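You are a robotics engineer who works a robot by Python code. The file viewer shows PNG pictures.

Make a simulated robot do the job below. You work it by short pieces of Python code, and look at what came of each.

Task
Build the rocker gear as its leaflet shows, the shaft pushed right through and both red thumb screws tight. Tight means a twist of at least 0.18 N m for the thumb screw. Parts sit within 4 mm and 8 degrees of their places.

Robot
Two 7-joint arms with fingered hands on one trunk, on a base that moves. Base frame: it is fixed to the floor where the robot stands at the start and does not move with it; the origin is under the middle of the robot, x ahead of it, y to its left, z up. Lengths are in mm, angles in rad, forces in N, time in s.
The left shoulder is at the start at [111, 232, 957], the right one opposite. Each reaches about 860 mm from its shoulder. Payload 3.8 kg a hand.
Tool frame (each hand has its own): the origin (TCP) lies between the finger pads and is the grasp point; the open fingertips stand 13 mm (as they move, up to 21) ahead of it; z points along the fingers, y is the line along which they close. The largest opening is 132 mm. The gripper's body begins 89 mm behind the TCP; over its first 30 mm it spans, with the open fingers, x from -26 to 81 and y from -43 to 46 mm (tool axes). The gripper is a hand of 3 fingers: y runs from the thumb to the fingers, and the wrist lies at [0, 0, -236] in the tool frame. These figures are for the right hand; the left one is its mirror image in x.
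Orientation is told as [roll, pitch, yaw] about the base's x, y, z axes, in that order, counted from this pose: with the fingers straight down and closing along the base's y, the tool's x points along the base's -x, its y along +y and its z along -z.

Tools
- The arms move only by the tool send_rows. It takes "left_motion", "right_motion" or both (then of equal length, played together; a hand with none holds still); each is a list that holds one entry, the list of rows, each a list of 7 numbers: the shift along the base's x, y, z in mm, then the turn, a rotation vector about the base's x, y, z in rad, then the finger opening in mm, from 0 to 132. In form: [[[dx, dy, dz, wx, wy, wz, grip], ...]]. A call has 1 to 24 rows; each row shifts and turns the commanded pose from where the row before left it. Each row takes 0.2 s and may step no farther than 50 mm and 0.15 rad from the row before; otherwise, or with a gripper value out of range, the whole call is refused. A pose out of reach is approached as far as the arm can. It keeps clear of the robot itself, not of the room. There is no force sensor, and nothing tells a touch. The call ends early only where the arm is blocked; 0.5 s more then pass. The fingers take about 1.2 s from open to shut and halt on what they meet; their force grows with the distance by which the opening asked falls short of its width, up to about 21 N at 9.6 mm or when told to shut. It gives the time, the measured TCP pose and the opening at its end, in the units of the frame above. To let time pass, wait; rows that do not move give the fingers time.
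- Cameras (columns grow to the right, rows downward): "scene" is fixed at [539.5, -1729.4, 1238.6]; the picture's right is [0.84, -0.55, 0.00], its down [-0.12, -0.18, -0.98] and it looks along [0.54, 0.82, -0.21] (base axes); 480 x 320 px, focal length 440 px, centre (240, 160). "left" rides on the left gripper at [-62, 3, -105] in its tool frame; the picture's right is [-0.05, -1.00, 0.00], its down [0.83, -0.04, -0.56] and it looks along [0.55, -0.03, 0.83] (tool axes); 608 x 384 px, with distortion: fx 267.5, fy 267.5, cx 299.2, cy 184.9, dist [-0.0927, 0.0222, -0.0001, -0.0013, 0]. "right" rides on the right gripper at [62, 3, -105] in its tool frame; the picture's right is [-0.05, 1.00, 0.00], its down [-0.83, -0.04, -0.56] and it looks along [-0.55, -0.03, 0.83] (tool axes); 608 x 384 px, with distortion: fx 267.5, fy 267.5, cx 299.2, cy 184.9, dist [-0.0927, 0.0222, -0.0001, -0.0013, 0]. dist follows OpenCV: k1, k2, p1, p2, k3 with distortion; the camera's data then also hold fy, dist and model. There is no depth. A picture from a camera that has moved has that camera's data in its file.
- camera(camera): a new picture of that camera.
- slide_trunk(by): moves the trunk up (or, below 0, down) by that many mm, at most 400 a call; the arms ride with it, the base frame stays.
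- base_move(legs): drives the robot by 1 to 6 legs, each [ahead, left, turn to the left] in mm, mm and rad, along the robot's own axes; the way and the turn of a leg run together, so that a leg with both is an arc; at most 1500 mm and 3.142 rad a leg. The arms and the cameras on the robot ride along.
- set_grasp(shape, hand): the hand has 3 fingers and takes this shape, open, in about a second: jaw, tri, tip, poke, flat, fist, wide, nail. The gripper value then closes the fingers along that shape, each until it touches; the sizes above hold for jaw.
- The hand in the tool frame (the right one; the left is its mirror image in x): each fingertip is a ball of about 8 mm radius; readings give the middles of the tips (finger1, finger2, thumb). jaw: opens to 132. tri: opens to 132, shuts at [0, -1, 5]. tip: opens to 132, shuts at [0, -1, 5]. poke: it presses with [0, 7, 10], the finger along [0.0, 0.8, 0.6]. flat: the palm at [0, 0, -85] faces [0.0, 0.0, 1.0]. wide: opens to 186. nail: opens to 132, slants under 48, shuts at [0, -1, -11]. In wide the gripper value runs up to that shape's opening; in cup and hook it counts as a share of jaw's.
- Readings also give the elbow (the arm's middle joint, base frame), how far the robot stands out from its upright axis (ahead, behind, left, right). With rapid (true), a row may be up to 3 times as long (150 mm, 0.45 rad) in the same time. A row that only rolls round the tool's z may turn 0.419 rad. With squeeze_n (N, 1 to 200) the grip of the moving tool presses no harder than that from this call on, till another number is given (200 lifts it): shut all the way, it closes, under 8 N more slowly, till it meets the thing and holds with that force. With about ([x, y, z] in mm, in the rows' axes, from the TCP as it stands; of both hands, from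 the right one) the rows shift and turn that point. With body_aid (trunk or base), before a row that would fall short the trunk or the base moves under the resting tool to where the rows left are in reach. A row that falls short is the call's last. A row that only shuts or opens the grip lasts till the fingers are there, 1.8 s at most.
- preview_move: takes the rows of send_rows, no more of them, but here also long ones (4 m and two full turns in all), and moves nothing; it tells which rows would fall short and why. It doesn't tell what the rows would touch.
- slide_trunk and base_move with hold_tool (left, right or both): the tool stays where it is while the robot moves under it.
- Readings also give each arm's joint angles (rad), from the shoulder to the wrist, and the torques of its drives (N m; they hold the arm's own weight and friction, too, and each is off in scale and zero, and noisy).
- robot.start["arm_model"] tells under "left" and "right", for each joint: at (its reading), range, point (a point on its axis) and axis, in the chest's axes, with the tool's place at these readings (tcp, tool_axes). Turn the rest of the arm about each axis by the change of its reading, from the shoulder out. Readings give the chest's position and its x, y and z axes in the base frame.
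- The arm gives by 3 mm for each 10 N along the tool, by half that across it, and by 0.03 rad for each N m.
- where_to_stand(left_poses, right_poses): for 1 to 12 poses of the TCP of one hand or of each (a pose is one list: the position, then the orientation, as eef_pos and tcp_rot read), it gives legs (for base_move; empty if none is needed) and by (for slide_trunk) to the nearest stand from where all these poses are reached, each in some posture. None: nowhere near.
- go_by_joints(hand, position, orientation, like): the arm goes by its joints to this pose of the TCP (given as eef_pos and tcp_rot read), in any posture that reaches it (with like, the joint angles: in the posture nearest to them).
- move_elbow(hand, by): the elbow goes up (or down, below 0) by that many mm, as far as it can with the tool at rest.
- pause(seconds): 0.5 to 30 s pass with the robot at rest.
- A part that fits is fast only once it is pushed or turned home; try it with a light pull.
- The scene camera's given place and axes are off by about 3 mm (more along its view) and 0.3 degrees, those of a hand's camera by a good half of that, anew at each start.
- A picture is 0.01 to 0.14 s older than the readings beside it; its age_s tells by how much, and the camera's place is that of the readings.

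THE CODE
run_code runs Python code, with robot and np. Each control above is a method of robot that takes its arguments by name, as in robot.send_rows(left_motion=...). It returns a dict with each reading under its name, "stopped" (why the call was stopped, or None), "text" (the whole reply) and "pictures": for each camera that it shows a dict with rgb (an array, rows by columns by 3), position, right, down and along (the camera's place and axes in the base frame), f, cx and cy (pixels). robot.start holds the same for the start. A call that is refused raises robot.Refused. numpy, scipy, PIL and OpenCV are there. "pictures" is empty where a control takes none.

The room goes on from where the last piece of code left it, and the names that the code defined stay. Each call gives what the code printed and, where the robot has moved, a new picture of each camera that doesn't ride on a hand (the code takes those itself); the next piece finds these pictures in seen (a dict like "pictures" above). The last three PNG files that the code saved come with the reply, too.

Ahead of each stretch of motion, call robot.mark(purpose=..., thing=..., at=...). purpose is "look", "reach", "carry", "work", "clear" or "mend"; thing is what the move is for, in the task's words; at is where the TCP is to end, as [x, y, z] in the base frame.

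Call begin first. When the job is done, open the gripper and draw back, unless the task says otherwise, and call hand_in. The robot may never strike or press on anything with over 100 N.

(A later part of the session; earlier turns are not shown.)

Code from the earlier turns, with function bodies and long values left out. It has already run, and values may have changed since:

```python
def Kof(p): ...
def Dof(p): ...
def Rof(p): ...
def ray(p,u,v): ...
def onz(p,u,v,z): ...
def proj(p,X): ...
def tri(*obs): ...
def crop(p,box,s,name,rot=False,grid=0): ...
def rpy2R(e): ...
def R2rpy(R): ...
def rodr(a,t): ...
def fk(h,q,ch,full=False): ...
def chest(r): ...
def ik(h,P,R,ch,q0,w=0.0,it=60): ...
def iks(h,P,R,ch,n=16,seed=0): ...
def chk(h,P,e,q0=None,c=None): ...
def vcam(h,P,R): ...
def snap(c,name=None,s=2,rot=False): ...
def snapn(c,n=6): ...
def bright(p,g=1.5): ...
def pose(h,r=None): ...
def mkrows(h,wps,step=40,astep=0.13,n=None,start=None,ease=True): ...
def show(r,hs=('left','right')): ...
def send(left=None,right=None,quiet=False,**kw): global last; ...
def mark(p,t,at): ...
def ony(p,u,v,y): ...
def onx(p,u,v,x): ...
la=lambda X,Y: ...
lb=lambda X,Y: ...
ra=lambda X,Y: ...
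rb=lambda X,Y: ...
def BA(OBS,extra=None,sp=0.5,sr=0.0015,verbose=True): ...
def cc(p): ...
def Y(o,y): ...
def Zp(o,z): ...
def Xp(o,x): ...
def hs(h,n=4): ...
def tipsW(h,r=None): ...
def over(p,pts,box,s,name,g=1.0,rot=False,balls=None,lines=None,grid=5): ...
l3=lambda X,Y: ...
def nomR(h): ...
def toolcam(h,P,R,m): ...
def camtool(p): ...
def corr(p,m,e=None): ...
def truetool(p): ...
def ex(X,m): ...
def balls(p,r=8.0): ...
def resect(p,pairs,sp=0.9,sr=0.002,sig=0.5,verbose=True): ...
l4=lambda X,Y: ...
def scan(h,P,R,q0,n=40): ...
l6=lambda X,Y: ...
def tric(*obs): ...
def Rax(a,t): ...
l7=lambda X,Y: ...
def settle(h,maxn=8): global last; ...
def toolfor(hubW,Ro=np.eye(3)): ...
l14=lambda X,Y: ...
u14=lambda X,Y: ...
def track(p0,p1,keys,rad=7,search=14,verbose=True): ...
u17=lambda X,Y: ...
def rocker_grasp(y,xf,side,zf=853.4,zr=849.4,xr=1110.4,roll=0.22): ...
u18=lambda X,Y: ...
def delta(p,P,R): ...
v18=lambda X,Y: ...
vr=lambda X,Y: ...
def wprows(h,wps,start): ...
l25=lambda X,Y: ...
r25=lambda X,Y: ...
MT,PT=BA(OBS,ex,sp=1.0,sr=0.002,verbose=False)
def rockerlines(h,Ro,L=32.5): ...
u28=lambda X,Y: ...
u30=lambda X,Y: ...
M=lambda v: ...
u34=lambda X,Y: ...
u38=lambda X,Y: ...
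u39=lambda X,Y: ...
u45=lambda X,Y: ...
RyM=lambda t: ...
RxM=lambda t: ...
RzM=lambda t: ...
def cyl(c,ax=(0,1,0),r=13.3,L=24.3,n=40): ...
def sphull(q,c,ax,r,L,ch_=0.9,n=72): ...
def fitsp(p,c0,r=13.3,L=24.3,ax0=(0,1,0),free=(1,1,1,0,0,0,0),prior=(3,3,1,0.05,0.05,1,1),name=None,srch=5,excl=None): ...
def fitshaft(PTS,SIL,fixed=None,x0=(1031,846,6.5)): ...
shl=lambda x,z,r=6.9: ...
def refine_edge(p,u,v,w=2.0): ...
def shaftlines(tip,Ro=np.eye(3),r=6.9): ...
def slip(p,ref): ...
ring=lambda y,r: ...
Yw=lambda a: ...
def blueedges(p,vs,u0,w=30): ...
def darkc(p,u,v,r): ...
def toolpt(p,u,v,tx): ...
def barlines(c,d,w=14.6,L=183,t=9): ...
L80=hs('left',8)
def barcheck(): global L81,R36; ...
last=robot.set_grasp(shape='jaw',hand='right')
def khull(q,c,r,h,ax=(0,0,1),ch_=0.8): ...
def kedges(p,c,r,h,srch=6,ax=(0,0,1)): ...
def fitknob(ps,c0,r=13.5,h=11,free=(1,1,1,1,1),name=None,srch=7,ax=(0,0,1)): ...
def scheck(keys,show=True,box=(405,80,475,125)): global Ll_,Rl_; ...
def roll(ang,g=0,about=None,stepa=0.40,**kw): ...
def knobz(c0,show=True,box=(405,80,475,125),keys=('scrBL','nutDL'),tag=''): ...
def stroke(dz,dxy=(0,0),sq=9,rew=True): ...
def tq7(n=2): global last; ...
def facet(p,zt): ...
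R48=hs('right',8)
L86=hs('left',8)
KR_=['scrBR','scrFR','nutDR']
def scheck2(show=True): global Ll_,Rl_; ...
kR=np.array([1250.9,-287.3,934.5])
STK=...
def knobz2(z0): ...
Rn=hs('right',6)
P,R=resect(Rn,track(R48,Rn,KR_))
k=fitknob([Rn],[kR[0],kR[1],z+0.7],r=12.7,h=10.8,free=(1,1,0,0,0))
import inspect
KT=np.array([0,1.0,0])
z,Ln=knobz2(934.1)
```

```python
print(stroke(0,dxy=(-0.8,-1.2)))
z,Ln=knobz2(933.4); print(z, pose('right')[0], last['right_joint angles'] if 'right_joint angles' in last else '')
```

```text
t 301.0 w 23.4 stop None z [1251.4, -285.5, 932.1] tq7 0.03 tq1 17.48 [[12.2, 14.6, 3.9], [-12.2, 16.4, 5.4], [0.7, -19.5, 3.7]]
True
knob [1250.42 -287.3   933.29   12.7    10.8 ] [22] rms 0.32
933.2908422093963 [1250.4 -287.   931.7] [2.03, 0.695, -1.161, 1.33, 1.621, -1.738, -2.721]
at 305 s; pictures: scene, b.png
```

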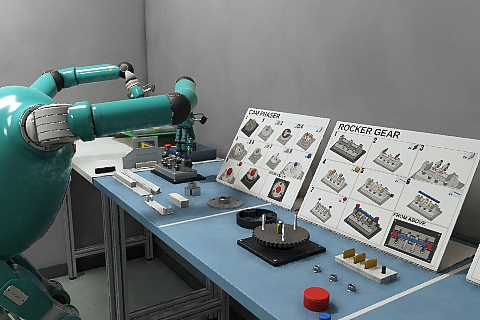

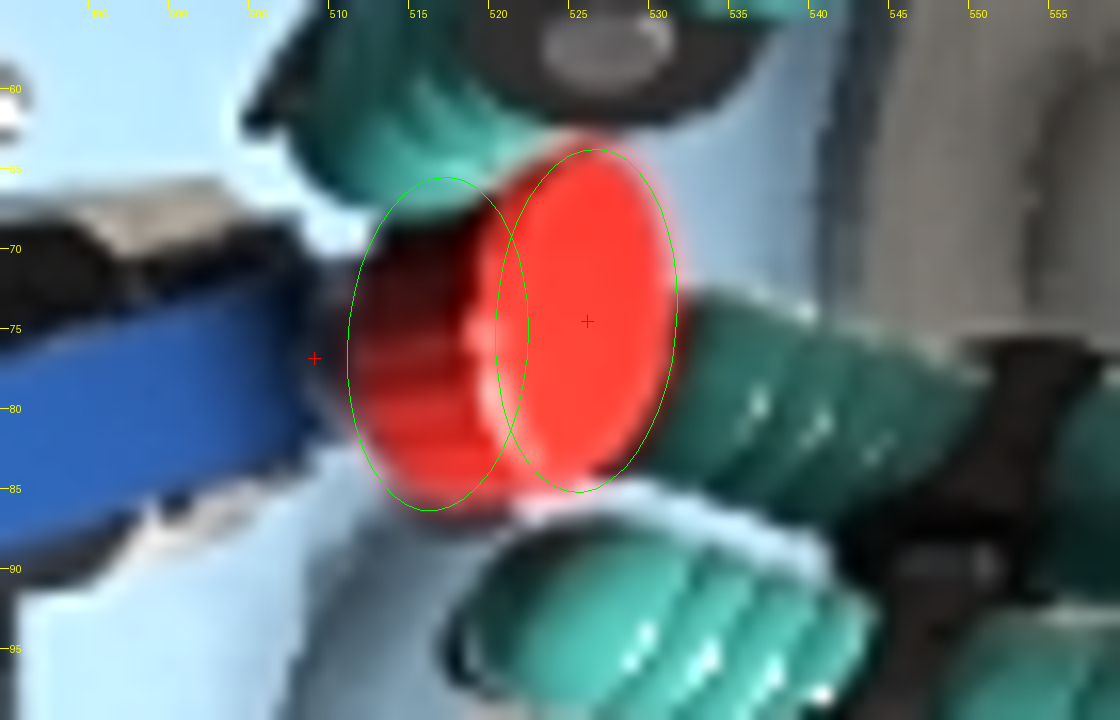

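```python
print(stroke(-0.8,dxy=(0.8,0)))
z,Ln=knobz2(932.5); print(z, pose('right')[0], last['right_joint angles'] if 'right_joint angles' in last else '')
```

```text
t 310.3 w 19.3 stop None z [1251.7, -284.6, 930.5] tq7 -0.04 tq1 16.65 [[11.9, 15.2, 4.9], [-11.8, 17.3, 4.7], [0.0, -17.9, 3.9]]
True
knob [1250.26 -287.3   932.49   12.7    10.8 ] [22] rms 0.38
932.4861546566842 [1252.5 -288.   932.1] [2.044, 0.696, -1.166, 1.325, 1.627, -1.74, -2.724]
at 315 s; pictures: scene, b.png
```

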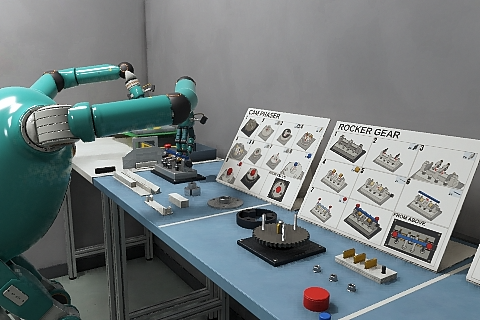

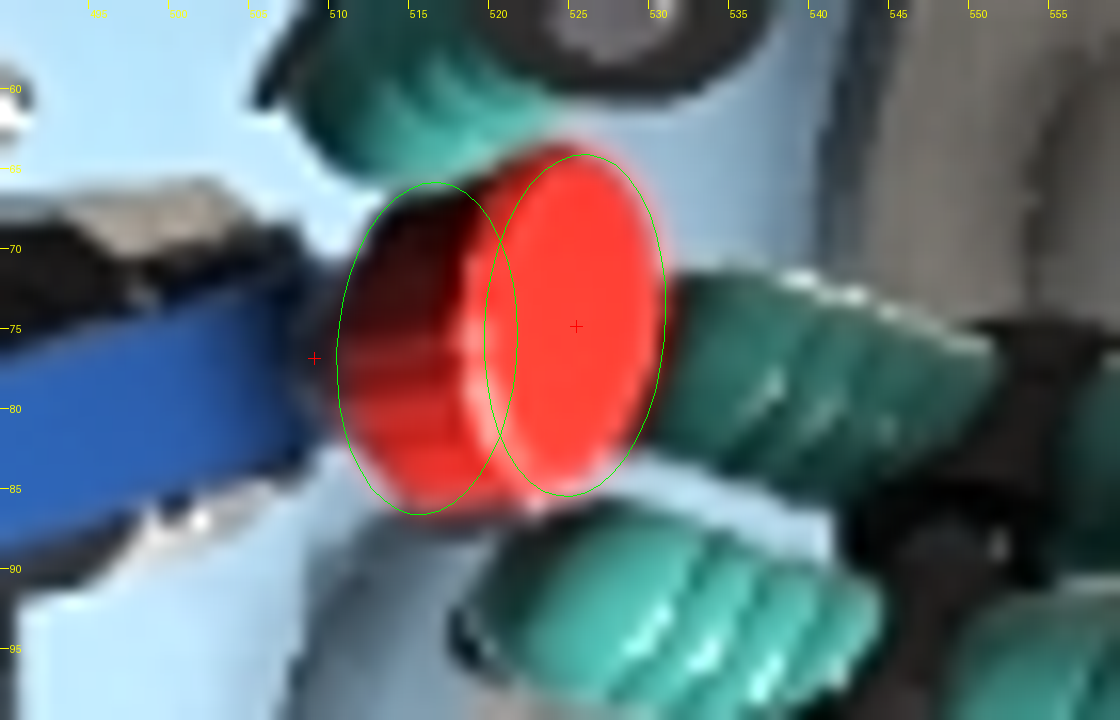

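```python
send(right=[[-0.5,0.3,-0.8,0,0,0,24]],quiet=True)
send(right=[[0,0,0,0,0,0,0]],quiet=True,squeeze_n=10); print(last['right_width'],last['right_fingertips'])
tot=0
for i in range(4):
    roll(-1.12,about=pose('right')[1]@KT); tot+=1.12
    tq=last['right_joint torques'][6]; ft=np.array(last['right_fingertips'])
    print(round(tot,2),tq,last['right_eef_pos'],last['right_fingertips'],last['stopped'])
    if tq>0.09 or last['stopped']: break
z,Ln=knobz2(931.8); print(z, last['right_joint angles'])
```

```text
15.5 [[11.8, 13.9, 5.8], [-12.6, 18.5, 5.9], [0.6, -18.1, 3.5]]
1.12 0.05 [1250.0, -290.6, 930.1] [[11.8, 15.7, 5.5], [-12.6, 18.5, 5.9], [-0.4, -16.8, 4.1]] None
2.24 0.06 [1247.8, -289.2, 929.0] [[12.2, 14.2, 4.8], [-12.6, 18.5, 5.9], [-0.4, -16.8, 4.1]] None
3.36 0.05 [1248.4, -285.8, 929.8] [[12.2, 14.2, 4.8], [-11.9, 16.7, 5.3], [0.6, -17.4, 4.0]] None
4.48 0.15 [1251.4, -282.9, 929.7] [[12.2, 14.2, 4.8], [-11.9, 16.7, 5.3], [0.6, -17.4, 4.0]] None
knob [1251.8  -287.3   931.69   12.7    10.8 ] [18] rms 0.73
931.6949242470564 [2.1, 0.714, -1.285, 1.335, 1.705, -1.663, 1.756]
at 321 s; pictures: scene, b.png
```

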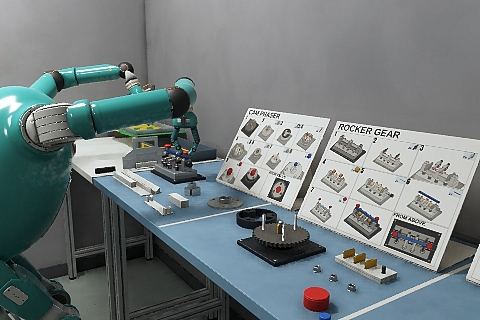

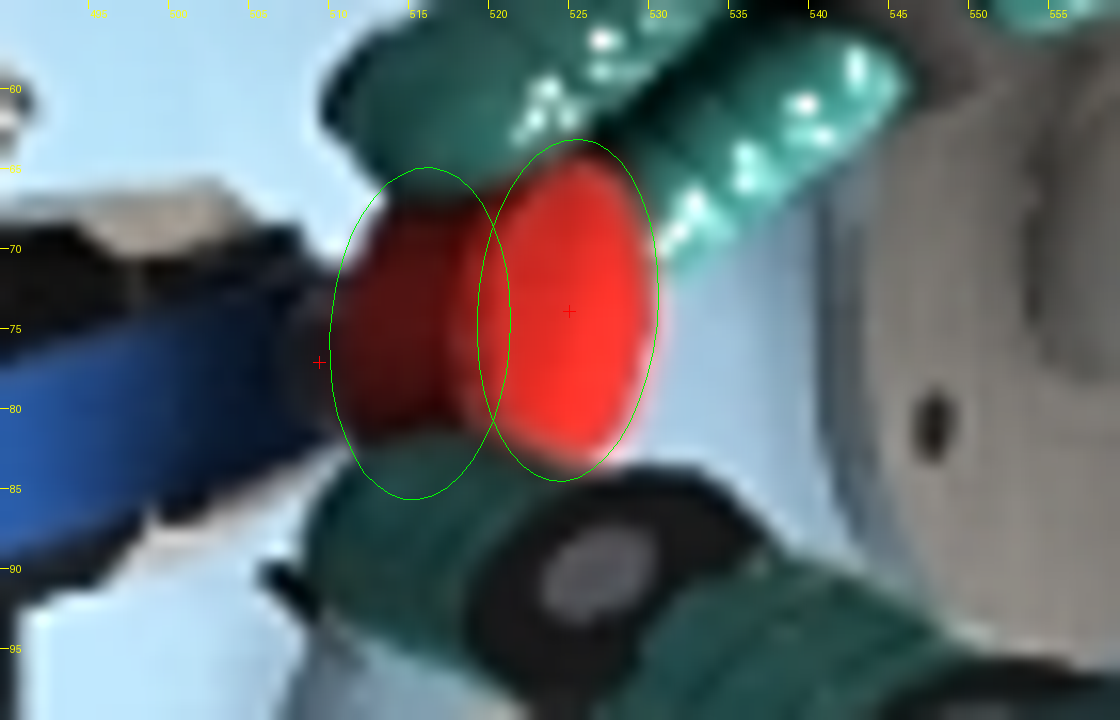

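```python
print(tq7(1))
send(right=[[0,0,0,0,0,0,0]],quiet=True,squeeze_n=200); print(last['right_width'],last['right_fingertips'],last['right_joint torques'][6])
for i in range(4):
    roll(-0.2,about=pose('right')[1]@KT); v=tq7(1)
    print(i,v,last['right_eef_pos'],last['right_width'],last['right_fingertips'],last['right_joint angles'][6],last['stopped'])
    if np.mean(v)>0.26 or last['stopped']: break
```

```text
[0.15, 0.1]
15.7 [[12.8, 13.0, 5.2], [-11.9, 16.7, 5.3], [0.3, -16.6, 3.8]] 0.12
0 [0.14, 0.17] [1251.7, -282.9, 929.5] 15.8 [[11.8, 12.7, 4.0], [-11.8, 16.9, 5.8], [0.3, -16.6, 3.8]] 1.955 None
1 [0.23, 0.22] [1250.9, -283.8, 929.7] 15.8 [[11.8, 12.7, 4.0], [-11.8, 16.9, 5.8], [0.3, -16.6, 3.8]] 2.152 None
2 [0.3, 0.26] [1251.4, -284.0, 929.7] 15.8 [[11.8, 12.7, 4.0], [-11.8, 16.9, 5.8], [0.3, -16.6, 3.8]] 2.346 None
at 325 s; pictures: scene
```

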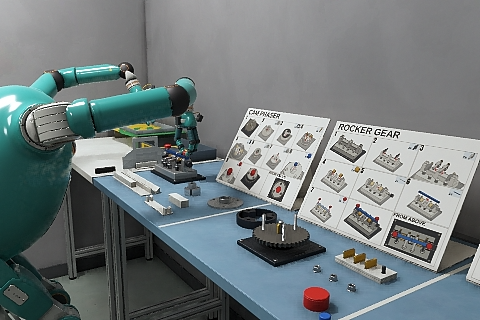

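```python
roll(-0.14,about=pose('right')[1]@KT); v=tq7(1)
print(v,last['right_eef_pos'],last['right_tcp_rot'],last['right_width'],last['right_fingertips'],last['right_joint angles'],last['stopped'])
z,Ln=knobz2(931.6)
over(Ln,[],(380,30,600,160),5,'c.png',g=1.2,grid=20)
```

```text
[0.2, 0.17] [1253.4, -284.6, 928.4] [0.0, 0.0, -2.962] 15.3 [[12.0, 11.1, 3.2], [-11.8, 16.9, 5.8], [0.3, -16.6, 3.8]] [2.112, 0.714, -1.318, 1.326, 1.721, -1.639, 2.489] None
knob [1250.76 -287.3   931.62   12.7    10.8 ] [5] rms 0.24
at 326 s; pictures: scene, b.png, c.png
```

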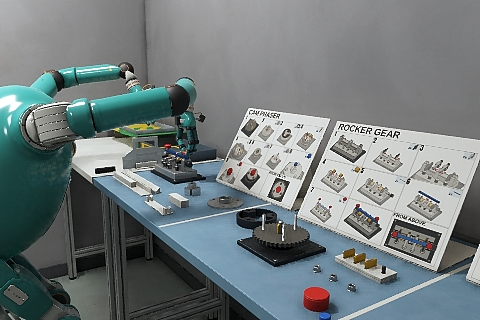

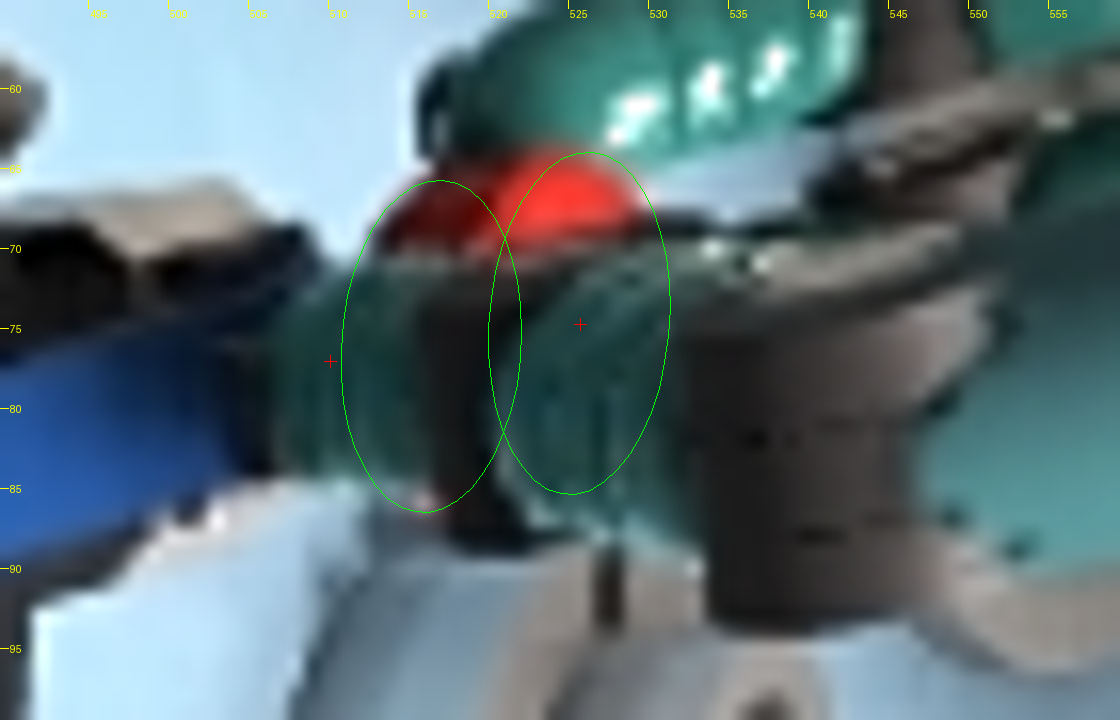

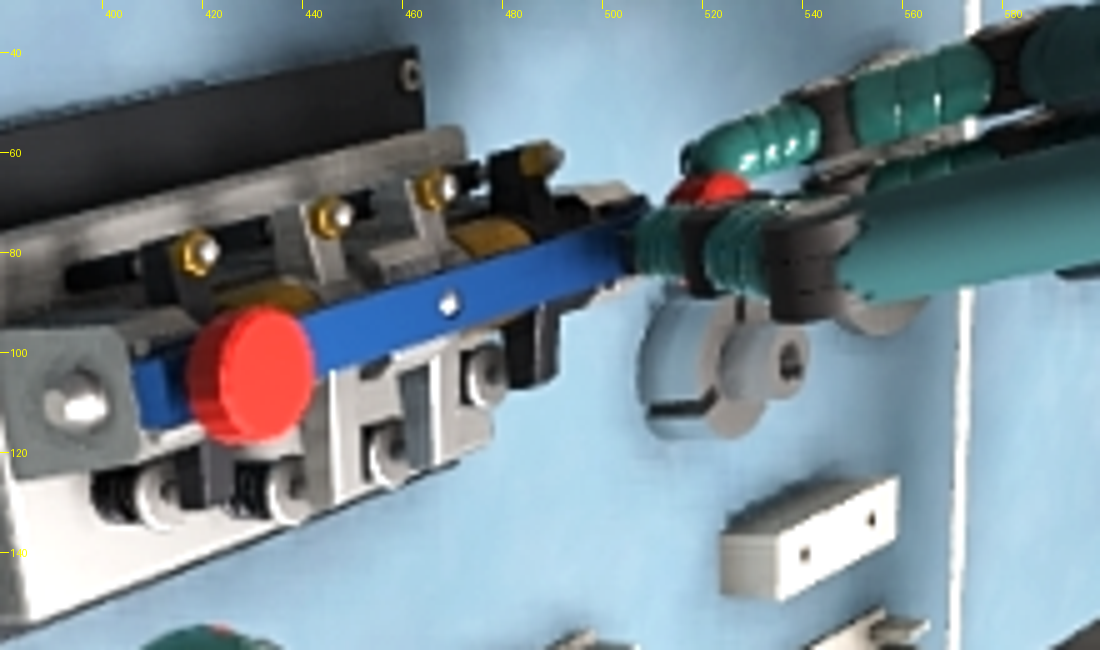

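```python
Rn=hs('right',8)
from PIL import Image
im=Image.fromarray(Rn['rgb']).crop((180,120,440,330)).resize((1300,1050),Image.BICUBIC); im.save('a.png')
P,R=pose('right'); tips=np.array(last['right_fingertips']); W=[P+R@t for t in tips]; print(np.round(W,1))
pts=[np.array([w[0],w[1],912.8]) for w in W]+W
over(Ln,pts,(490,50,560,100),16,'b.png',g=1.8,grid=5)
print(last['right_joint torques'])
```

```text
[[1267.2 -293.4  925.2]
 [1244.8 -303.3  922.6]
 [1250.7 -268.2  924.6]]
[15.89, 6.28, 7.56, 0.34, 1.15, -2.32, 0.17]
at 326 s; pictures: a.png, b.png
```

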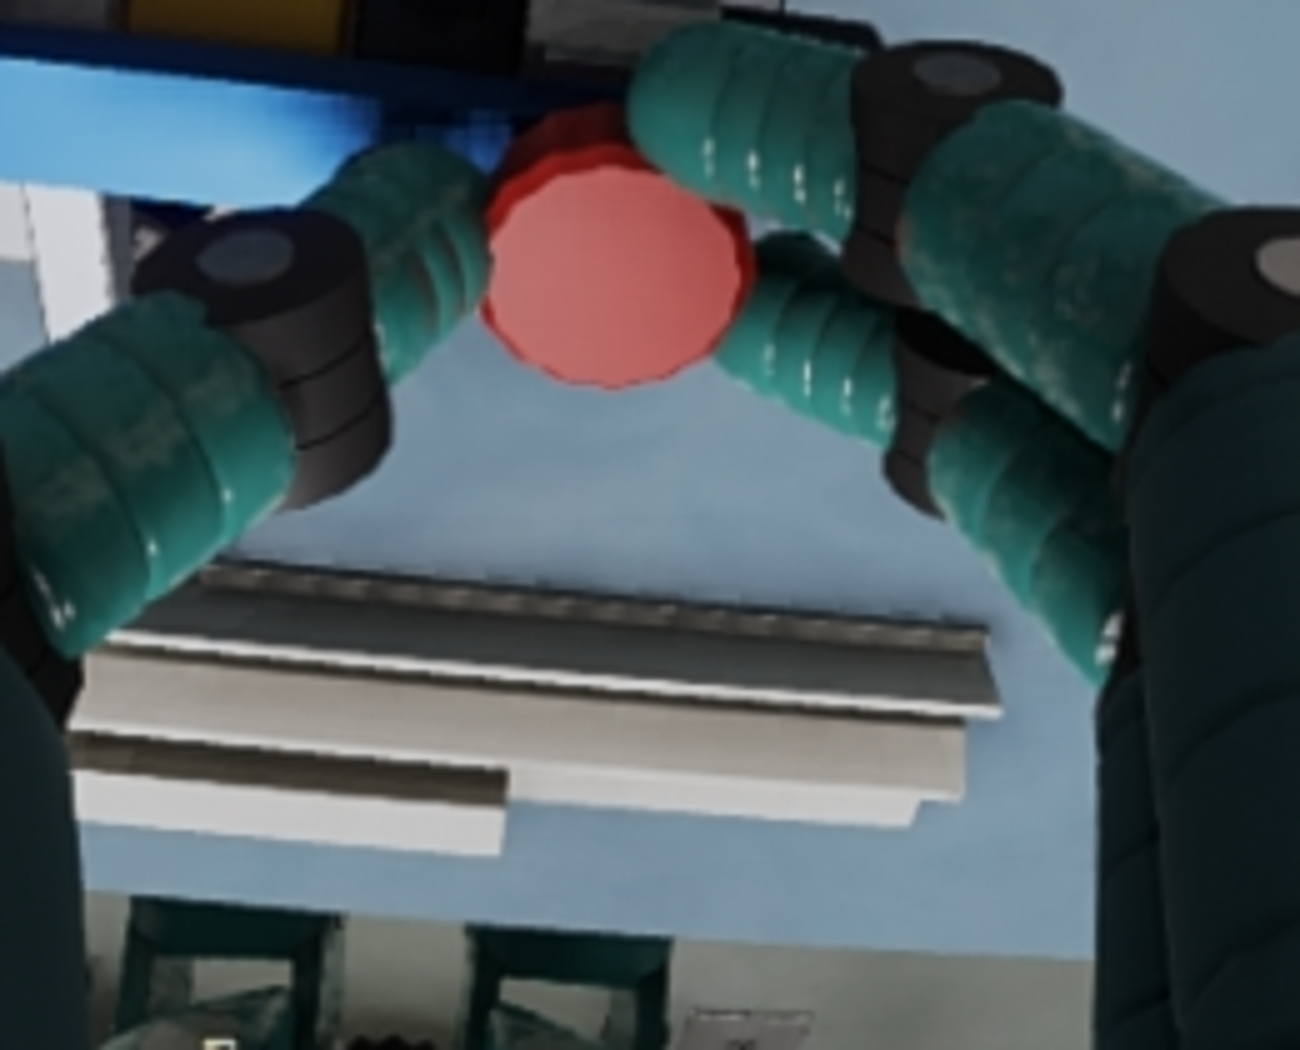

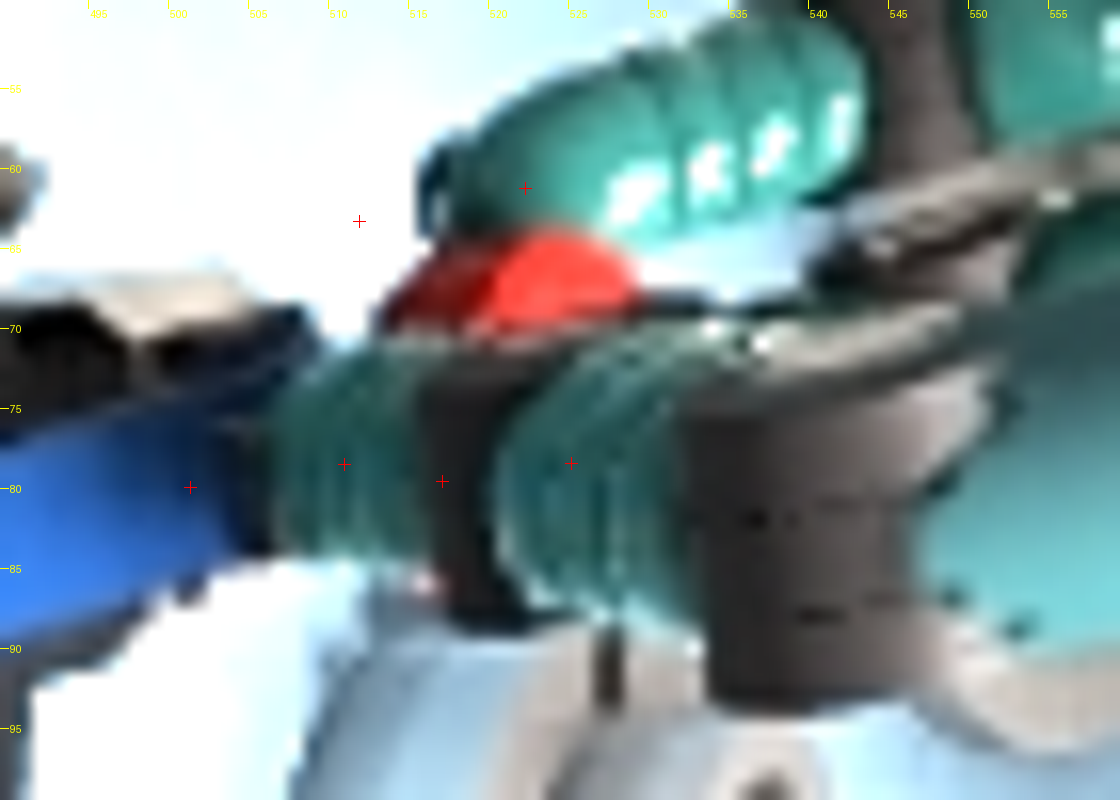

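```python
mark('mend','thumb screw',[1250,-287.7,931.5])
send(right=[[0,0,0,0,0,0,36]],quiet=True); P,R=pose('right'); print(P,last['right_tcp_rot'],last['right_joint torques'][6])
tgt=np.array([1250.0,-287.8,931.6]); d=tgt-P
n=5; rows=[[d[0]/2*(i<2),d[1]/2*(i<2),d[2]/2*(i<2),0,0,1.85/n,36 if i<n-1 else 30] for i in range(n)]
try:
    send(right=rows,quiet=True)
except robot.Refused as e:
    print(e)
    send(right=[[d[0],d[1],d[2],0,0,0.14,36]],quiet=True); roll(1.71,g=34)
P,R=pose('right'); print(P,last['right_tcp_rot'],last['right_joint torques'][6],last['right_joint angles'])
z,Ln=knobz2(931.6)
Rn=hs('right',8)
```

```text
[1250.2 -285.9  929.5] [0.001, -0.001, -2.964] -0.04
[1250.8 -289.4  931.2] [0.002, 0.0, -1.11] 0.01 [2.093, 0.723, -1.264, 1.344, 1.691, -1.677, 0.646]
knob [1250.16 -287.3   931.7    12.7    10.8 ] [26] rms 0.46
at 329 s; pictures: scene, b.png
```

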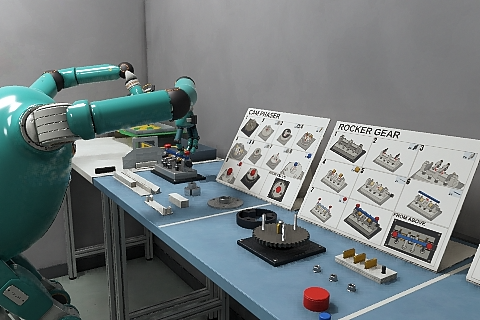

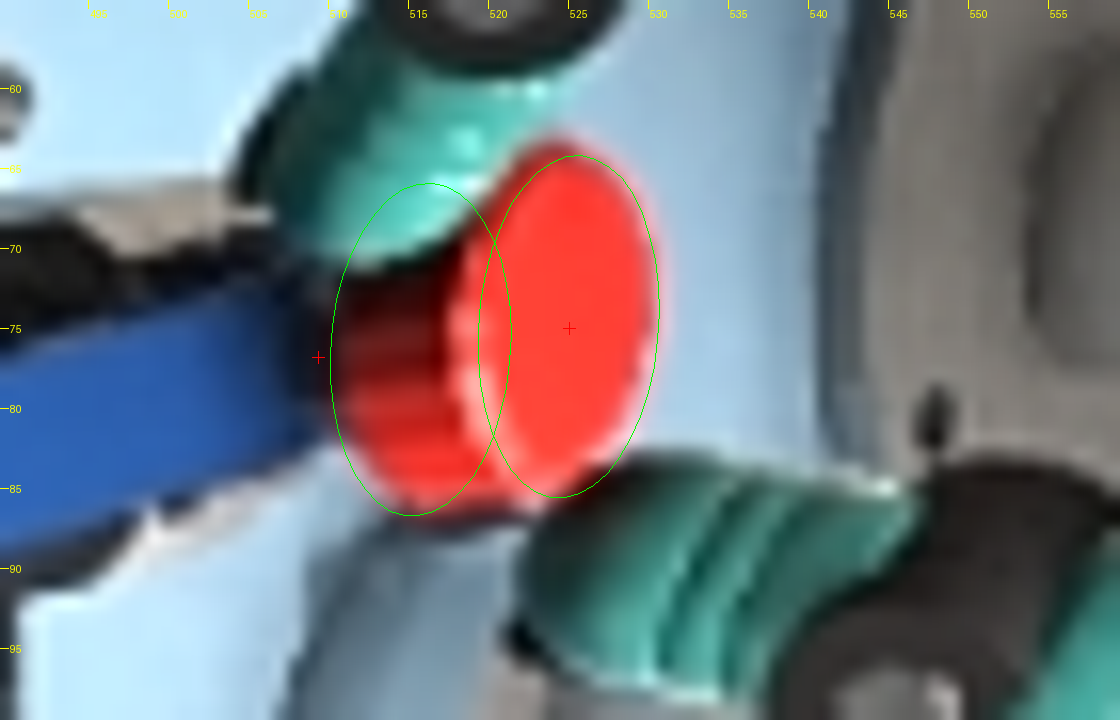

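```python
k=fitknob([Rn],[1250.9,-287.4,931.6],r=12.7,h=10.8,free=(1,1,1,0,0),name='a.png')
P,R=camtool(Rn); print(P, R.T@(k[:3]-P))
k2=fitknob([Rn],[1250.9,-287.4,931.3],r=12.7,h=10.8,free=(1,1,0,0,0)); print(R.T@(k2[:3]-P))
print(last['right_fingertips'],last['right_width'])
```

```text
knob [1249.61 -285.67  932.84   12.7    10.8 ] [91] rms 0.68
[1251.16 -288.79  932.22] [ 3.49 -0.01 -0.61]
knob [1249.94 -286.41  931.3    12.7    10.8 ] [90] rms 0.80
[ 2.67 -0.04  0.93]
[[12.4, 22.8, 5.0], [-11.7, 22.7, 5.9], [0.2, -23.7, 3.9]] 29.6
at 329 s; pictures: a.png
```

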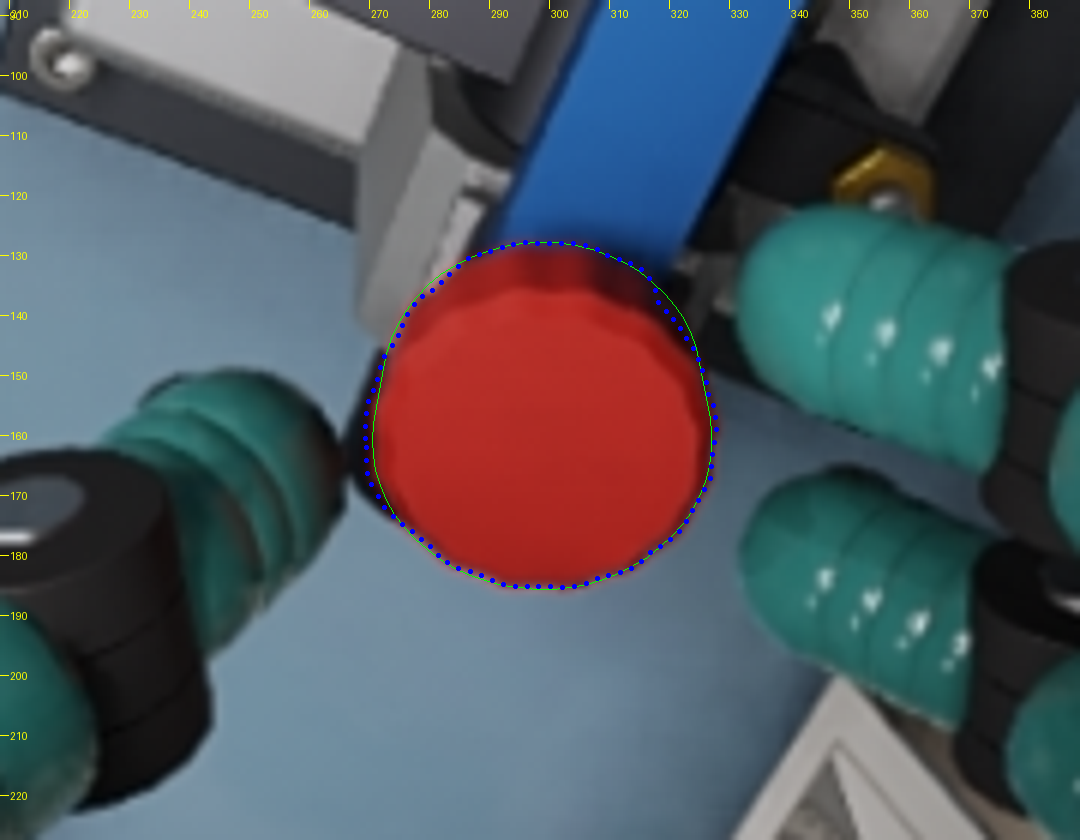

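```python
mark('work','thumb screw',[1249.5,-287.5,930.5])
send(right=[[-1.6,1.9,-0.9,0,0,0,24]],quiet=True)
send(right=[[0,0,0,0,0,0,0]],quiet=True,squeeze_n=200); print(last['right_eef_pos'],last['right_width'],last['right_fingertips'],tq7(1))
for i in range(5):
    roll(-0.12,about=pose('right')[1]@KT); v=tq7(1)
    print(i,v,last['right_eef_pos'],last['right_width'],last['right_fingertips'],last['right_joint angles'][6],last['stopped'])
    if np.mean(v)>0.29 or last['stopped']: break
```

```text
[1248.4, -286.7, 931.7] 17.0 [[12.2, 15.4, 4.9], [-12.0, 15.5, 4.8], [0.1, -16.5, 4.1]] [0.0, -0.02]
0 [0.15, 0.13] [1248.2, -286.3, 932.6] 15.6 [[12.2, 15.4, 4.9], [-12.0, 15.5, 4.8], [0.1, -16.5, 4.1]] 0.775 None
1 [0.18, 0.2] [1247.9, -285.2, 932.3] 15.5 [[11.4, 14.1, 5.3], [-11.5, 16.5, 5.1], [0.1, -16.5, 4.1]] 0.888 None
2 [0.19, 0.17] [1247.9, -284.2, 932.3] 15.0 [[12.3, 13.0, 4.8], [-12.9, 16.8, 5.3], [0.1, -16.5, 4.1]] 1.014 None
3 [0.23, 0.23] [1248.3, -283.2, 932.2] 15.4 [[12.7, 13.1, 3.9], [-12.3, 17.9, 4.4], [0.1, -16.5, 4.1]] 1.131 None
4 [0.22, 0.18] [1248.3, -280.9, 932.2] 14.8 [[11.6, 10.5, 4.7], [-12.3, 17.9, 4.4], [0.3, -16.0, 3.8]] 1.248 None
at 338 s; pictures: scene
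```

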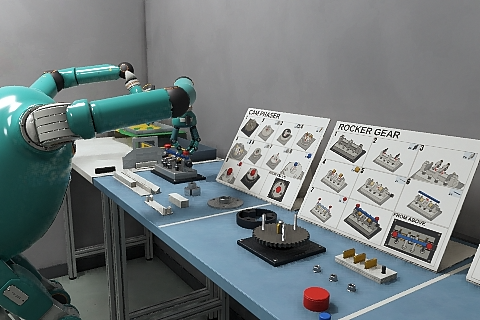

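```python
Ln0=Ln; Rn0=Rn
print(last['right_joint torques'],last['right_joint angles'],last['right_tcp_rot'])
Rn1=hs('right',10)
k1=fitknob([Rn1],[1250.0,-286.4,931.5],r=12.7,h=10.8,free=(1,1,0,0,0))
P1,R1=camtool(Rn1); print(P1,R1.T@(k1[:3]-P1))
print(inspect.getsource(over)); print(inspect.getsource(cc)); 
import re
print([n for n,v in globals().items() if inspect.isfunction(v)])
```

```text
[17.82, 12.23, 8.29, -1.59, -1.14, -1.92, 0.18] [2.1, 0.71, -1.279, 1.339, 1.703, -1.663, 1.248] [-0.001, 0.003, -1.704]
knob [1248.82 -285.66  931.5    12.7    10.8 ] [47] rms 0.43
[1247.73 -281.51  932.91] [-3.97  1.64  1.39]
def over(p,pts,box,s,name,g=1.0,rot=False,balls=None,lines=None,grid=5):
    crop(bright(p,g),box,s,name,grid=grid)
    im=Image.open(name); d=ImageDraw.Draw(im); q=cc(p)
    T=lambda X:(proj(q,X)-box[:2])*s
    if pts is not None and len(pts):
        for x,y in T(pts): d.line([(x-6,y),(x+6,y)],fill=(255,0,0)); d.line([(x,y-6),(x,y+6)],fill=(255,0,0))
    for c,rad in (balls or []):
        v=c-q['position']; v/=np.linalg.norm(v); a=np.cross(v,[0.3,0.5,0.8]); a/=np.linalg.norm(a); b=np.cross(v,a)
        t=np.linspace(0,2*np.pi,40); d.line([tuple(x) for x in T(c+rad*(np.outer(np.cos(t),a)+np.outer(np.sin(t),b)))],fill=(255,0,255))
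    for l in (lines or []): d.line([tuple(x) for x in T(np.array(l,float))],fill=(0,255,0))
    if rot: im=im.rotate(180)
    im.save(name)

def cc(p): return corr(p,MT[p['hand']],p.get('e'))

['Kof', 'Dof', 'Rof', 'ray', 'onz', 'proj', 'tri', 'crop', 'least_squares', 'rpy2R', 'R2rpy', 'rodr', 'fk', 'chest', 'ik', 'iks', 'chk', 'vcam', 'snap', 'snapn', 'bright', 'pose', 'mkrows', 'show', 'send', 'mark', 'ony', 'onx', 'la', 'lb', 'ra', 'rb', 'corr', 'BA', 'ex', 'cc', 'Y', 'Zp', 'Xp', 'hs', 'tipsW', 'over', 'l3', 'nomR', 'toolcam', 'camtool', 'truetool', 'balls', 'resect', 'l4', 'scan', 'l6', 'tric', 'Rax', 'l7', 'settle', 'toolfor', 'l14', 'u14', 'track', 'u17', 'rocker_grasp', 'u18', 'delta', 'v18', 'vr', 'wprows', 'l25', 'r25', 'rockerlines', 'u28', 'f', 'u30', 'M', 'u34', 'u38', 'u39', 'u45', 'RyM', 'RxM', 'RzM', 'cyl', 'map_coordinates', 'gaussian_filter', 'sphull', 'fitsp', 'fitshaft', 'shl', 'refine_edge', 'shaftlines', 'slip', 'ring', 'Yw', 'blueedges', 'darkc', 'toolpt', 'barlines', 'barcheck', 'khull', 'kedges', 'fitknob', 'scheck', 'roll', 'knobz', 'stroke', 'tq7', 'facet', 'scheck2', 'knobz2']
at 338 s; pictures: none, as the robot has not moved
```

```python
import cv2
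def topview(p,c,zz,S=16,n=640):
    q=cc(p); g=np.linspace(-S,S,n); X,Y=np.meshgrid(g,g)
    pts=np.c_[c[0]-Y.ravel(),c[1]-X.ravel(),np.full(X.size,zz)]
    uv=proj(q,pts).reshape(n,n,2).astype(np.float32)-0.5
    return cv2.remap(p['rgb'],uv[...,0],uv[...,1],cv2.INTER_CUBIC)
A=topview(Rn0,k2,931.3); B=topview(Rn1,k1,931.5)
Image.fromarray(np.clip(np.hstack([A,B]).astype(float)*1.4,0,255).astype(np.uint8)).save('a.png')
```

```text
at 338 s; pictures: a.png
```

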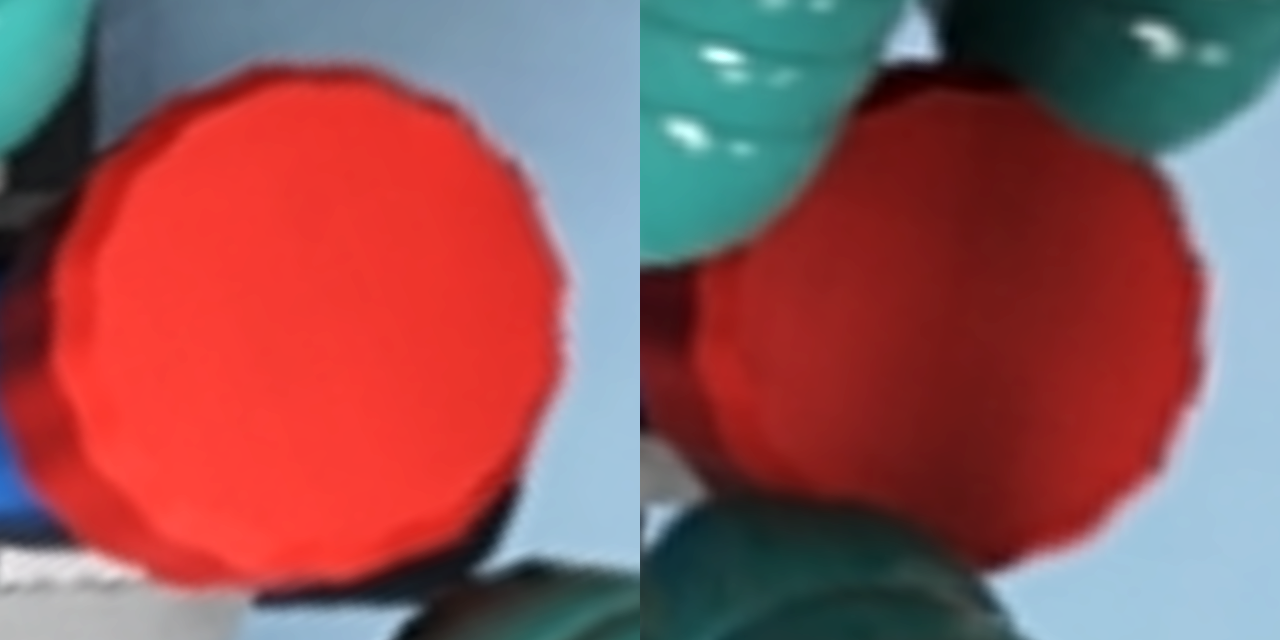

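```python
for i in range(4):
    P,R=pose('right'); d=-2.0*R[:,0]
    send(right=[[d[0],d[1],0,0,0,-0.04,0]],quiet=True); v=tq7(1)
    print(i,v,last['right_eef_pos'],last['right_width'],last['right_fingertips'],last['right_joint torques'],last['stopped'])
    if np.mean(v)>0.30 or last['stopped']: break
Rn2=hs('right',10)
k3=fitknob([Rn2],[1249.0,-286.0,931.5],r=12.7,h=10.8,free=(1,1,0,0,0))
P1,R1=camtool(Rn2); print(P1,R1.T@(k3[:3]-P1))
C=topview(Rn2,k3,931.5)
Image.fromarray(np.clip(np.hstack([B,C]).astype(float)*1.4,0,255).astype(np.uint8)).save('a.png')
```

```text
0 [0.23, 0.22] [1248.4, -281.1, 932.2] 14.9 [[12.4, 11.2, 3.9], [-12.3, 17.9, 4.4], [0.3, -16.0, 3.8]] [17.18, 14.02, 7.25, -1.75, -1.19, -3.2, 0.22] None
1 [0.24, 0.22] [1249.7, -282.8, 932.1] 14.6 [[12.4, 11.2, 3.9], [-12.3, 17.9, 4.4], [0.3, -16.0, 3.8]] [16.73, 15.46, 6.68, -1.83, -1.17, -4.01, 0.22] None
2 [0.23, 0.25] [1249.6, -283.0, 931.9] 15.4 [[12.4, 11.2, 3.9], [-12.3, 17.9, 4.4], [0.3, -16.0, 3.8]] [15.63, 17.04, 4.94, -2.13, -1.64, -5.2, 0.25] None
3 [0.31, 0.27] [1249.4, -283.0, 931.8] 15.5 [[12.4, 11.2, 3.9], [-12.0, 19.7, 6.6], [0.3, -16.0, 3.8]] [14.85, 19.36, 4.0, -2.25, -1.57, -6.63, 0.27] None
knob [1249.57 -287.17  931.5    12.7    10.8 ] [49] rms 0.48
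[1248.24 -284.02  932.61] [-2.68  2.15  1.06]
at 342 s; pictures: scene, a.png
```

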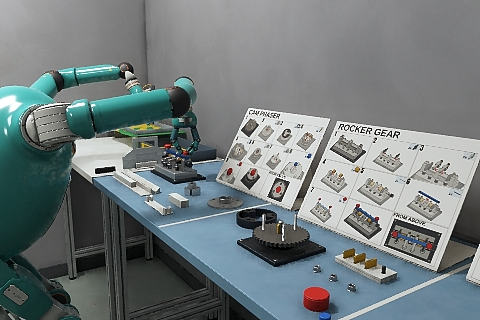

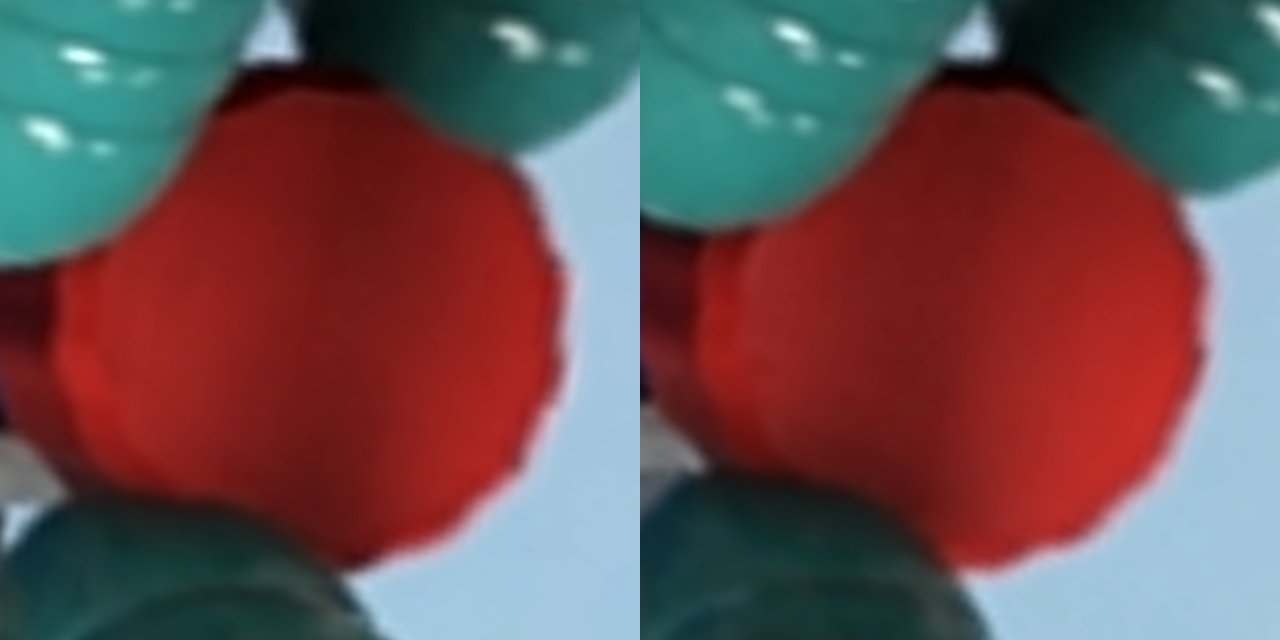

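```python
roll(-0.26,about=pose('right')[1]@np.array([-2.0,2.0,0])); v=tq7(1)
print(v,last['right_eef_pos'],last['right_tcp_rot'],last['right_width'],last['right_fingertips'],last['right_joint torques'],last['stopped'])
Rn3=hs('right',10)
k4=fitknob([Rn3],[1249.5,-287.0,931.5],r=12.7,h=10.8,free=(1,1,0,0,0))
P1,R1=camtool(Rn3); print(P1,R1.T@(k4[:3]-P1))
D=topview(Rn3,k4,931.5)
Image.fromarray(np.clip(np.hstack([C,D]).astype(float)*1.4,0,255).astype(np.uint8)).save('a.png')
```

```text
[0.3, 0.3] [1250.4, -280.6, 931.4] [-0.006, 0.015, -2.114] 15.5 [[12.4, 10.2, 3.0], [-12.0, 19.7, 6.6], [0.3, -16.0, 3.8]] [14.43, 19.4, 3.38, -1.56, -0.79, -7.65, 0.3] None
knob [1249.77 -287.06  931.5    12.7    10.8 ] [46] rms 0.62
[1249.74 -282.56  932.94] [-3.86  2.36  1.36]
at 343 s; pictures: scene, a.png
```

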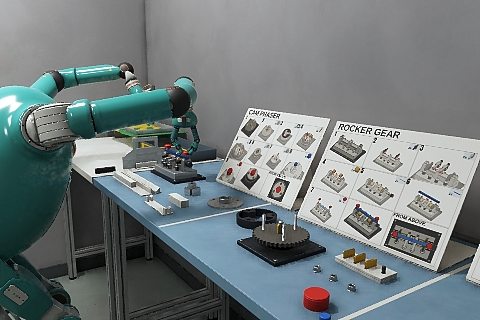

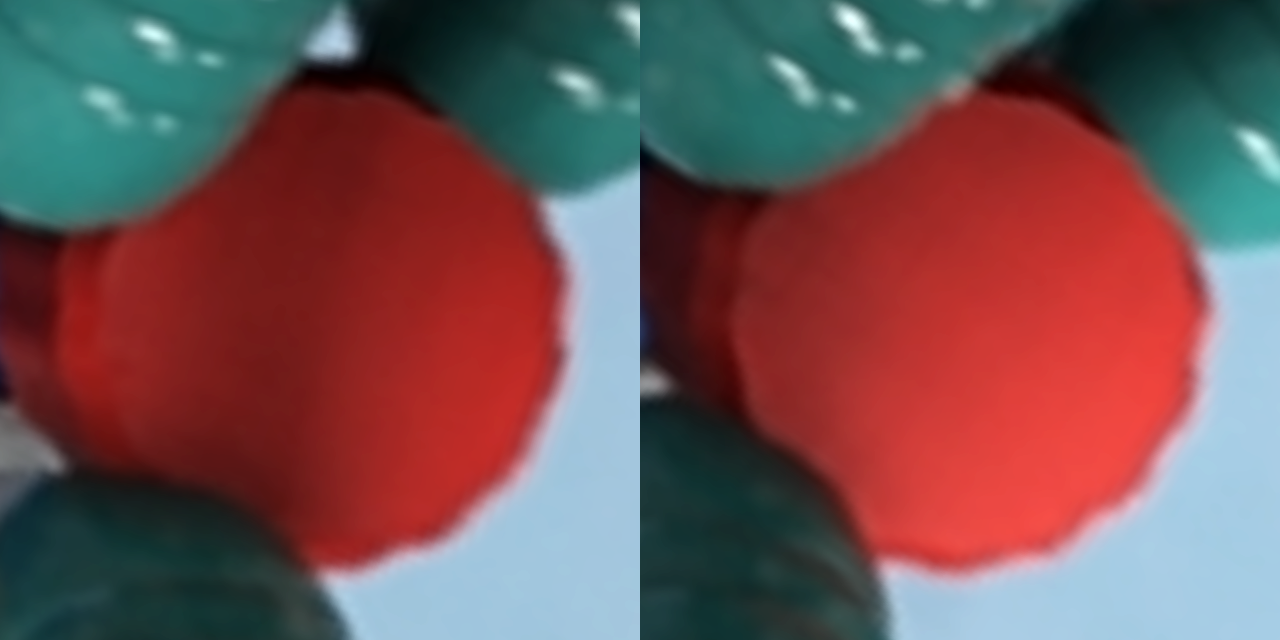

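```python
loaded=(np.array(last['right_joint torques']),np.array(last['right_joint angles']),last)
mark('clear','thumb screw',[1150,-420,1015])
send(right=[[1,6,0,0,0,0,20],[0,1,0,0,0,0,40],[0,0,0,0,0,0,40]],quiet=True)
print(last['right_eef_pos'],last['right_width'],last['right_joint torques'])
unl=np.array(last['right_joint torques'])
rows=[[0,0,12,0,0,0,42],[0,0,22,0,0,0,48],[-8,-10,22,0,0,0,58],[-22,-28,14,0,0,0.05,68],[-28,-38,8,0,0,0.08,78],[-26,-34,4,0,0,0.08,86],[-16,-22,2,0,0,0.05,90]]
send(right=rows)
Lf=hs('left',10); Lf['e']=L80['e']; resect(Lf,track(L86,Lf,['scrBL','nutDL','nutSL','nutSR'],verbose=False),verbose=False)
kk=fitknob([Lf],[kR[0],kR[1],931.5],r=12.7,h=10.8,free=(1,0,1,0,0),srch=3.5)
over(Lf,[],(350,30,560,160),6,'c.png',g=1.2,grid=20)
Rf=hs('right',8); Image.fromarray(Rf['rgb']).resize((1216,768),Image.BICUBIC).save('a.png')
```

```text
[1248.7, -285.2, 929.2] 40.2 [16.77, 5.58, 8.87, -0.5, -0.12, 0.04, 0.02]
t 346.6 stopped None
  right [1150.1, -417.4, 1016.5] [0.002, -0.001, -1.871] w 87.6 q [2.112, 1.211, -1.121, 1.873, 1.911, -1.801, 1.52] 
     tips [[12.5, 53.2, 5.9], [-11.8, 53.1, 5.0], [0.2, -55.0, 4.1]] tq [12.24, 3.36, 8.28, -1.27, 0.02, -0.03, -0.01]
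knob [1250.69 -287.3   931.72   12.7    10.8 ] [35] rms 0.35
at 347 s; pictures: scene, c.png, a.png
```

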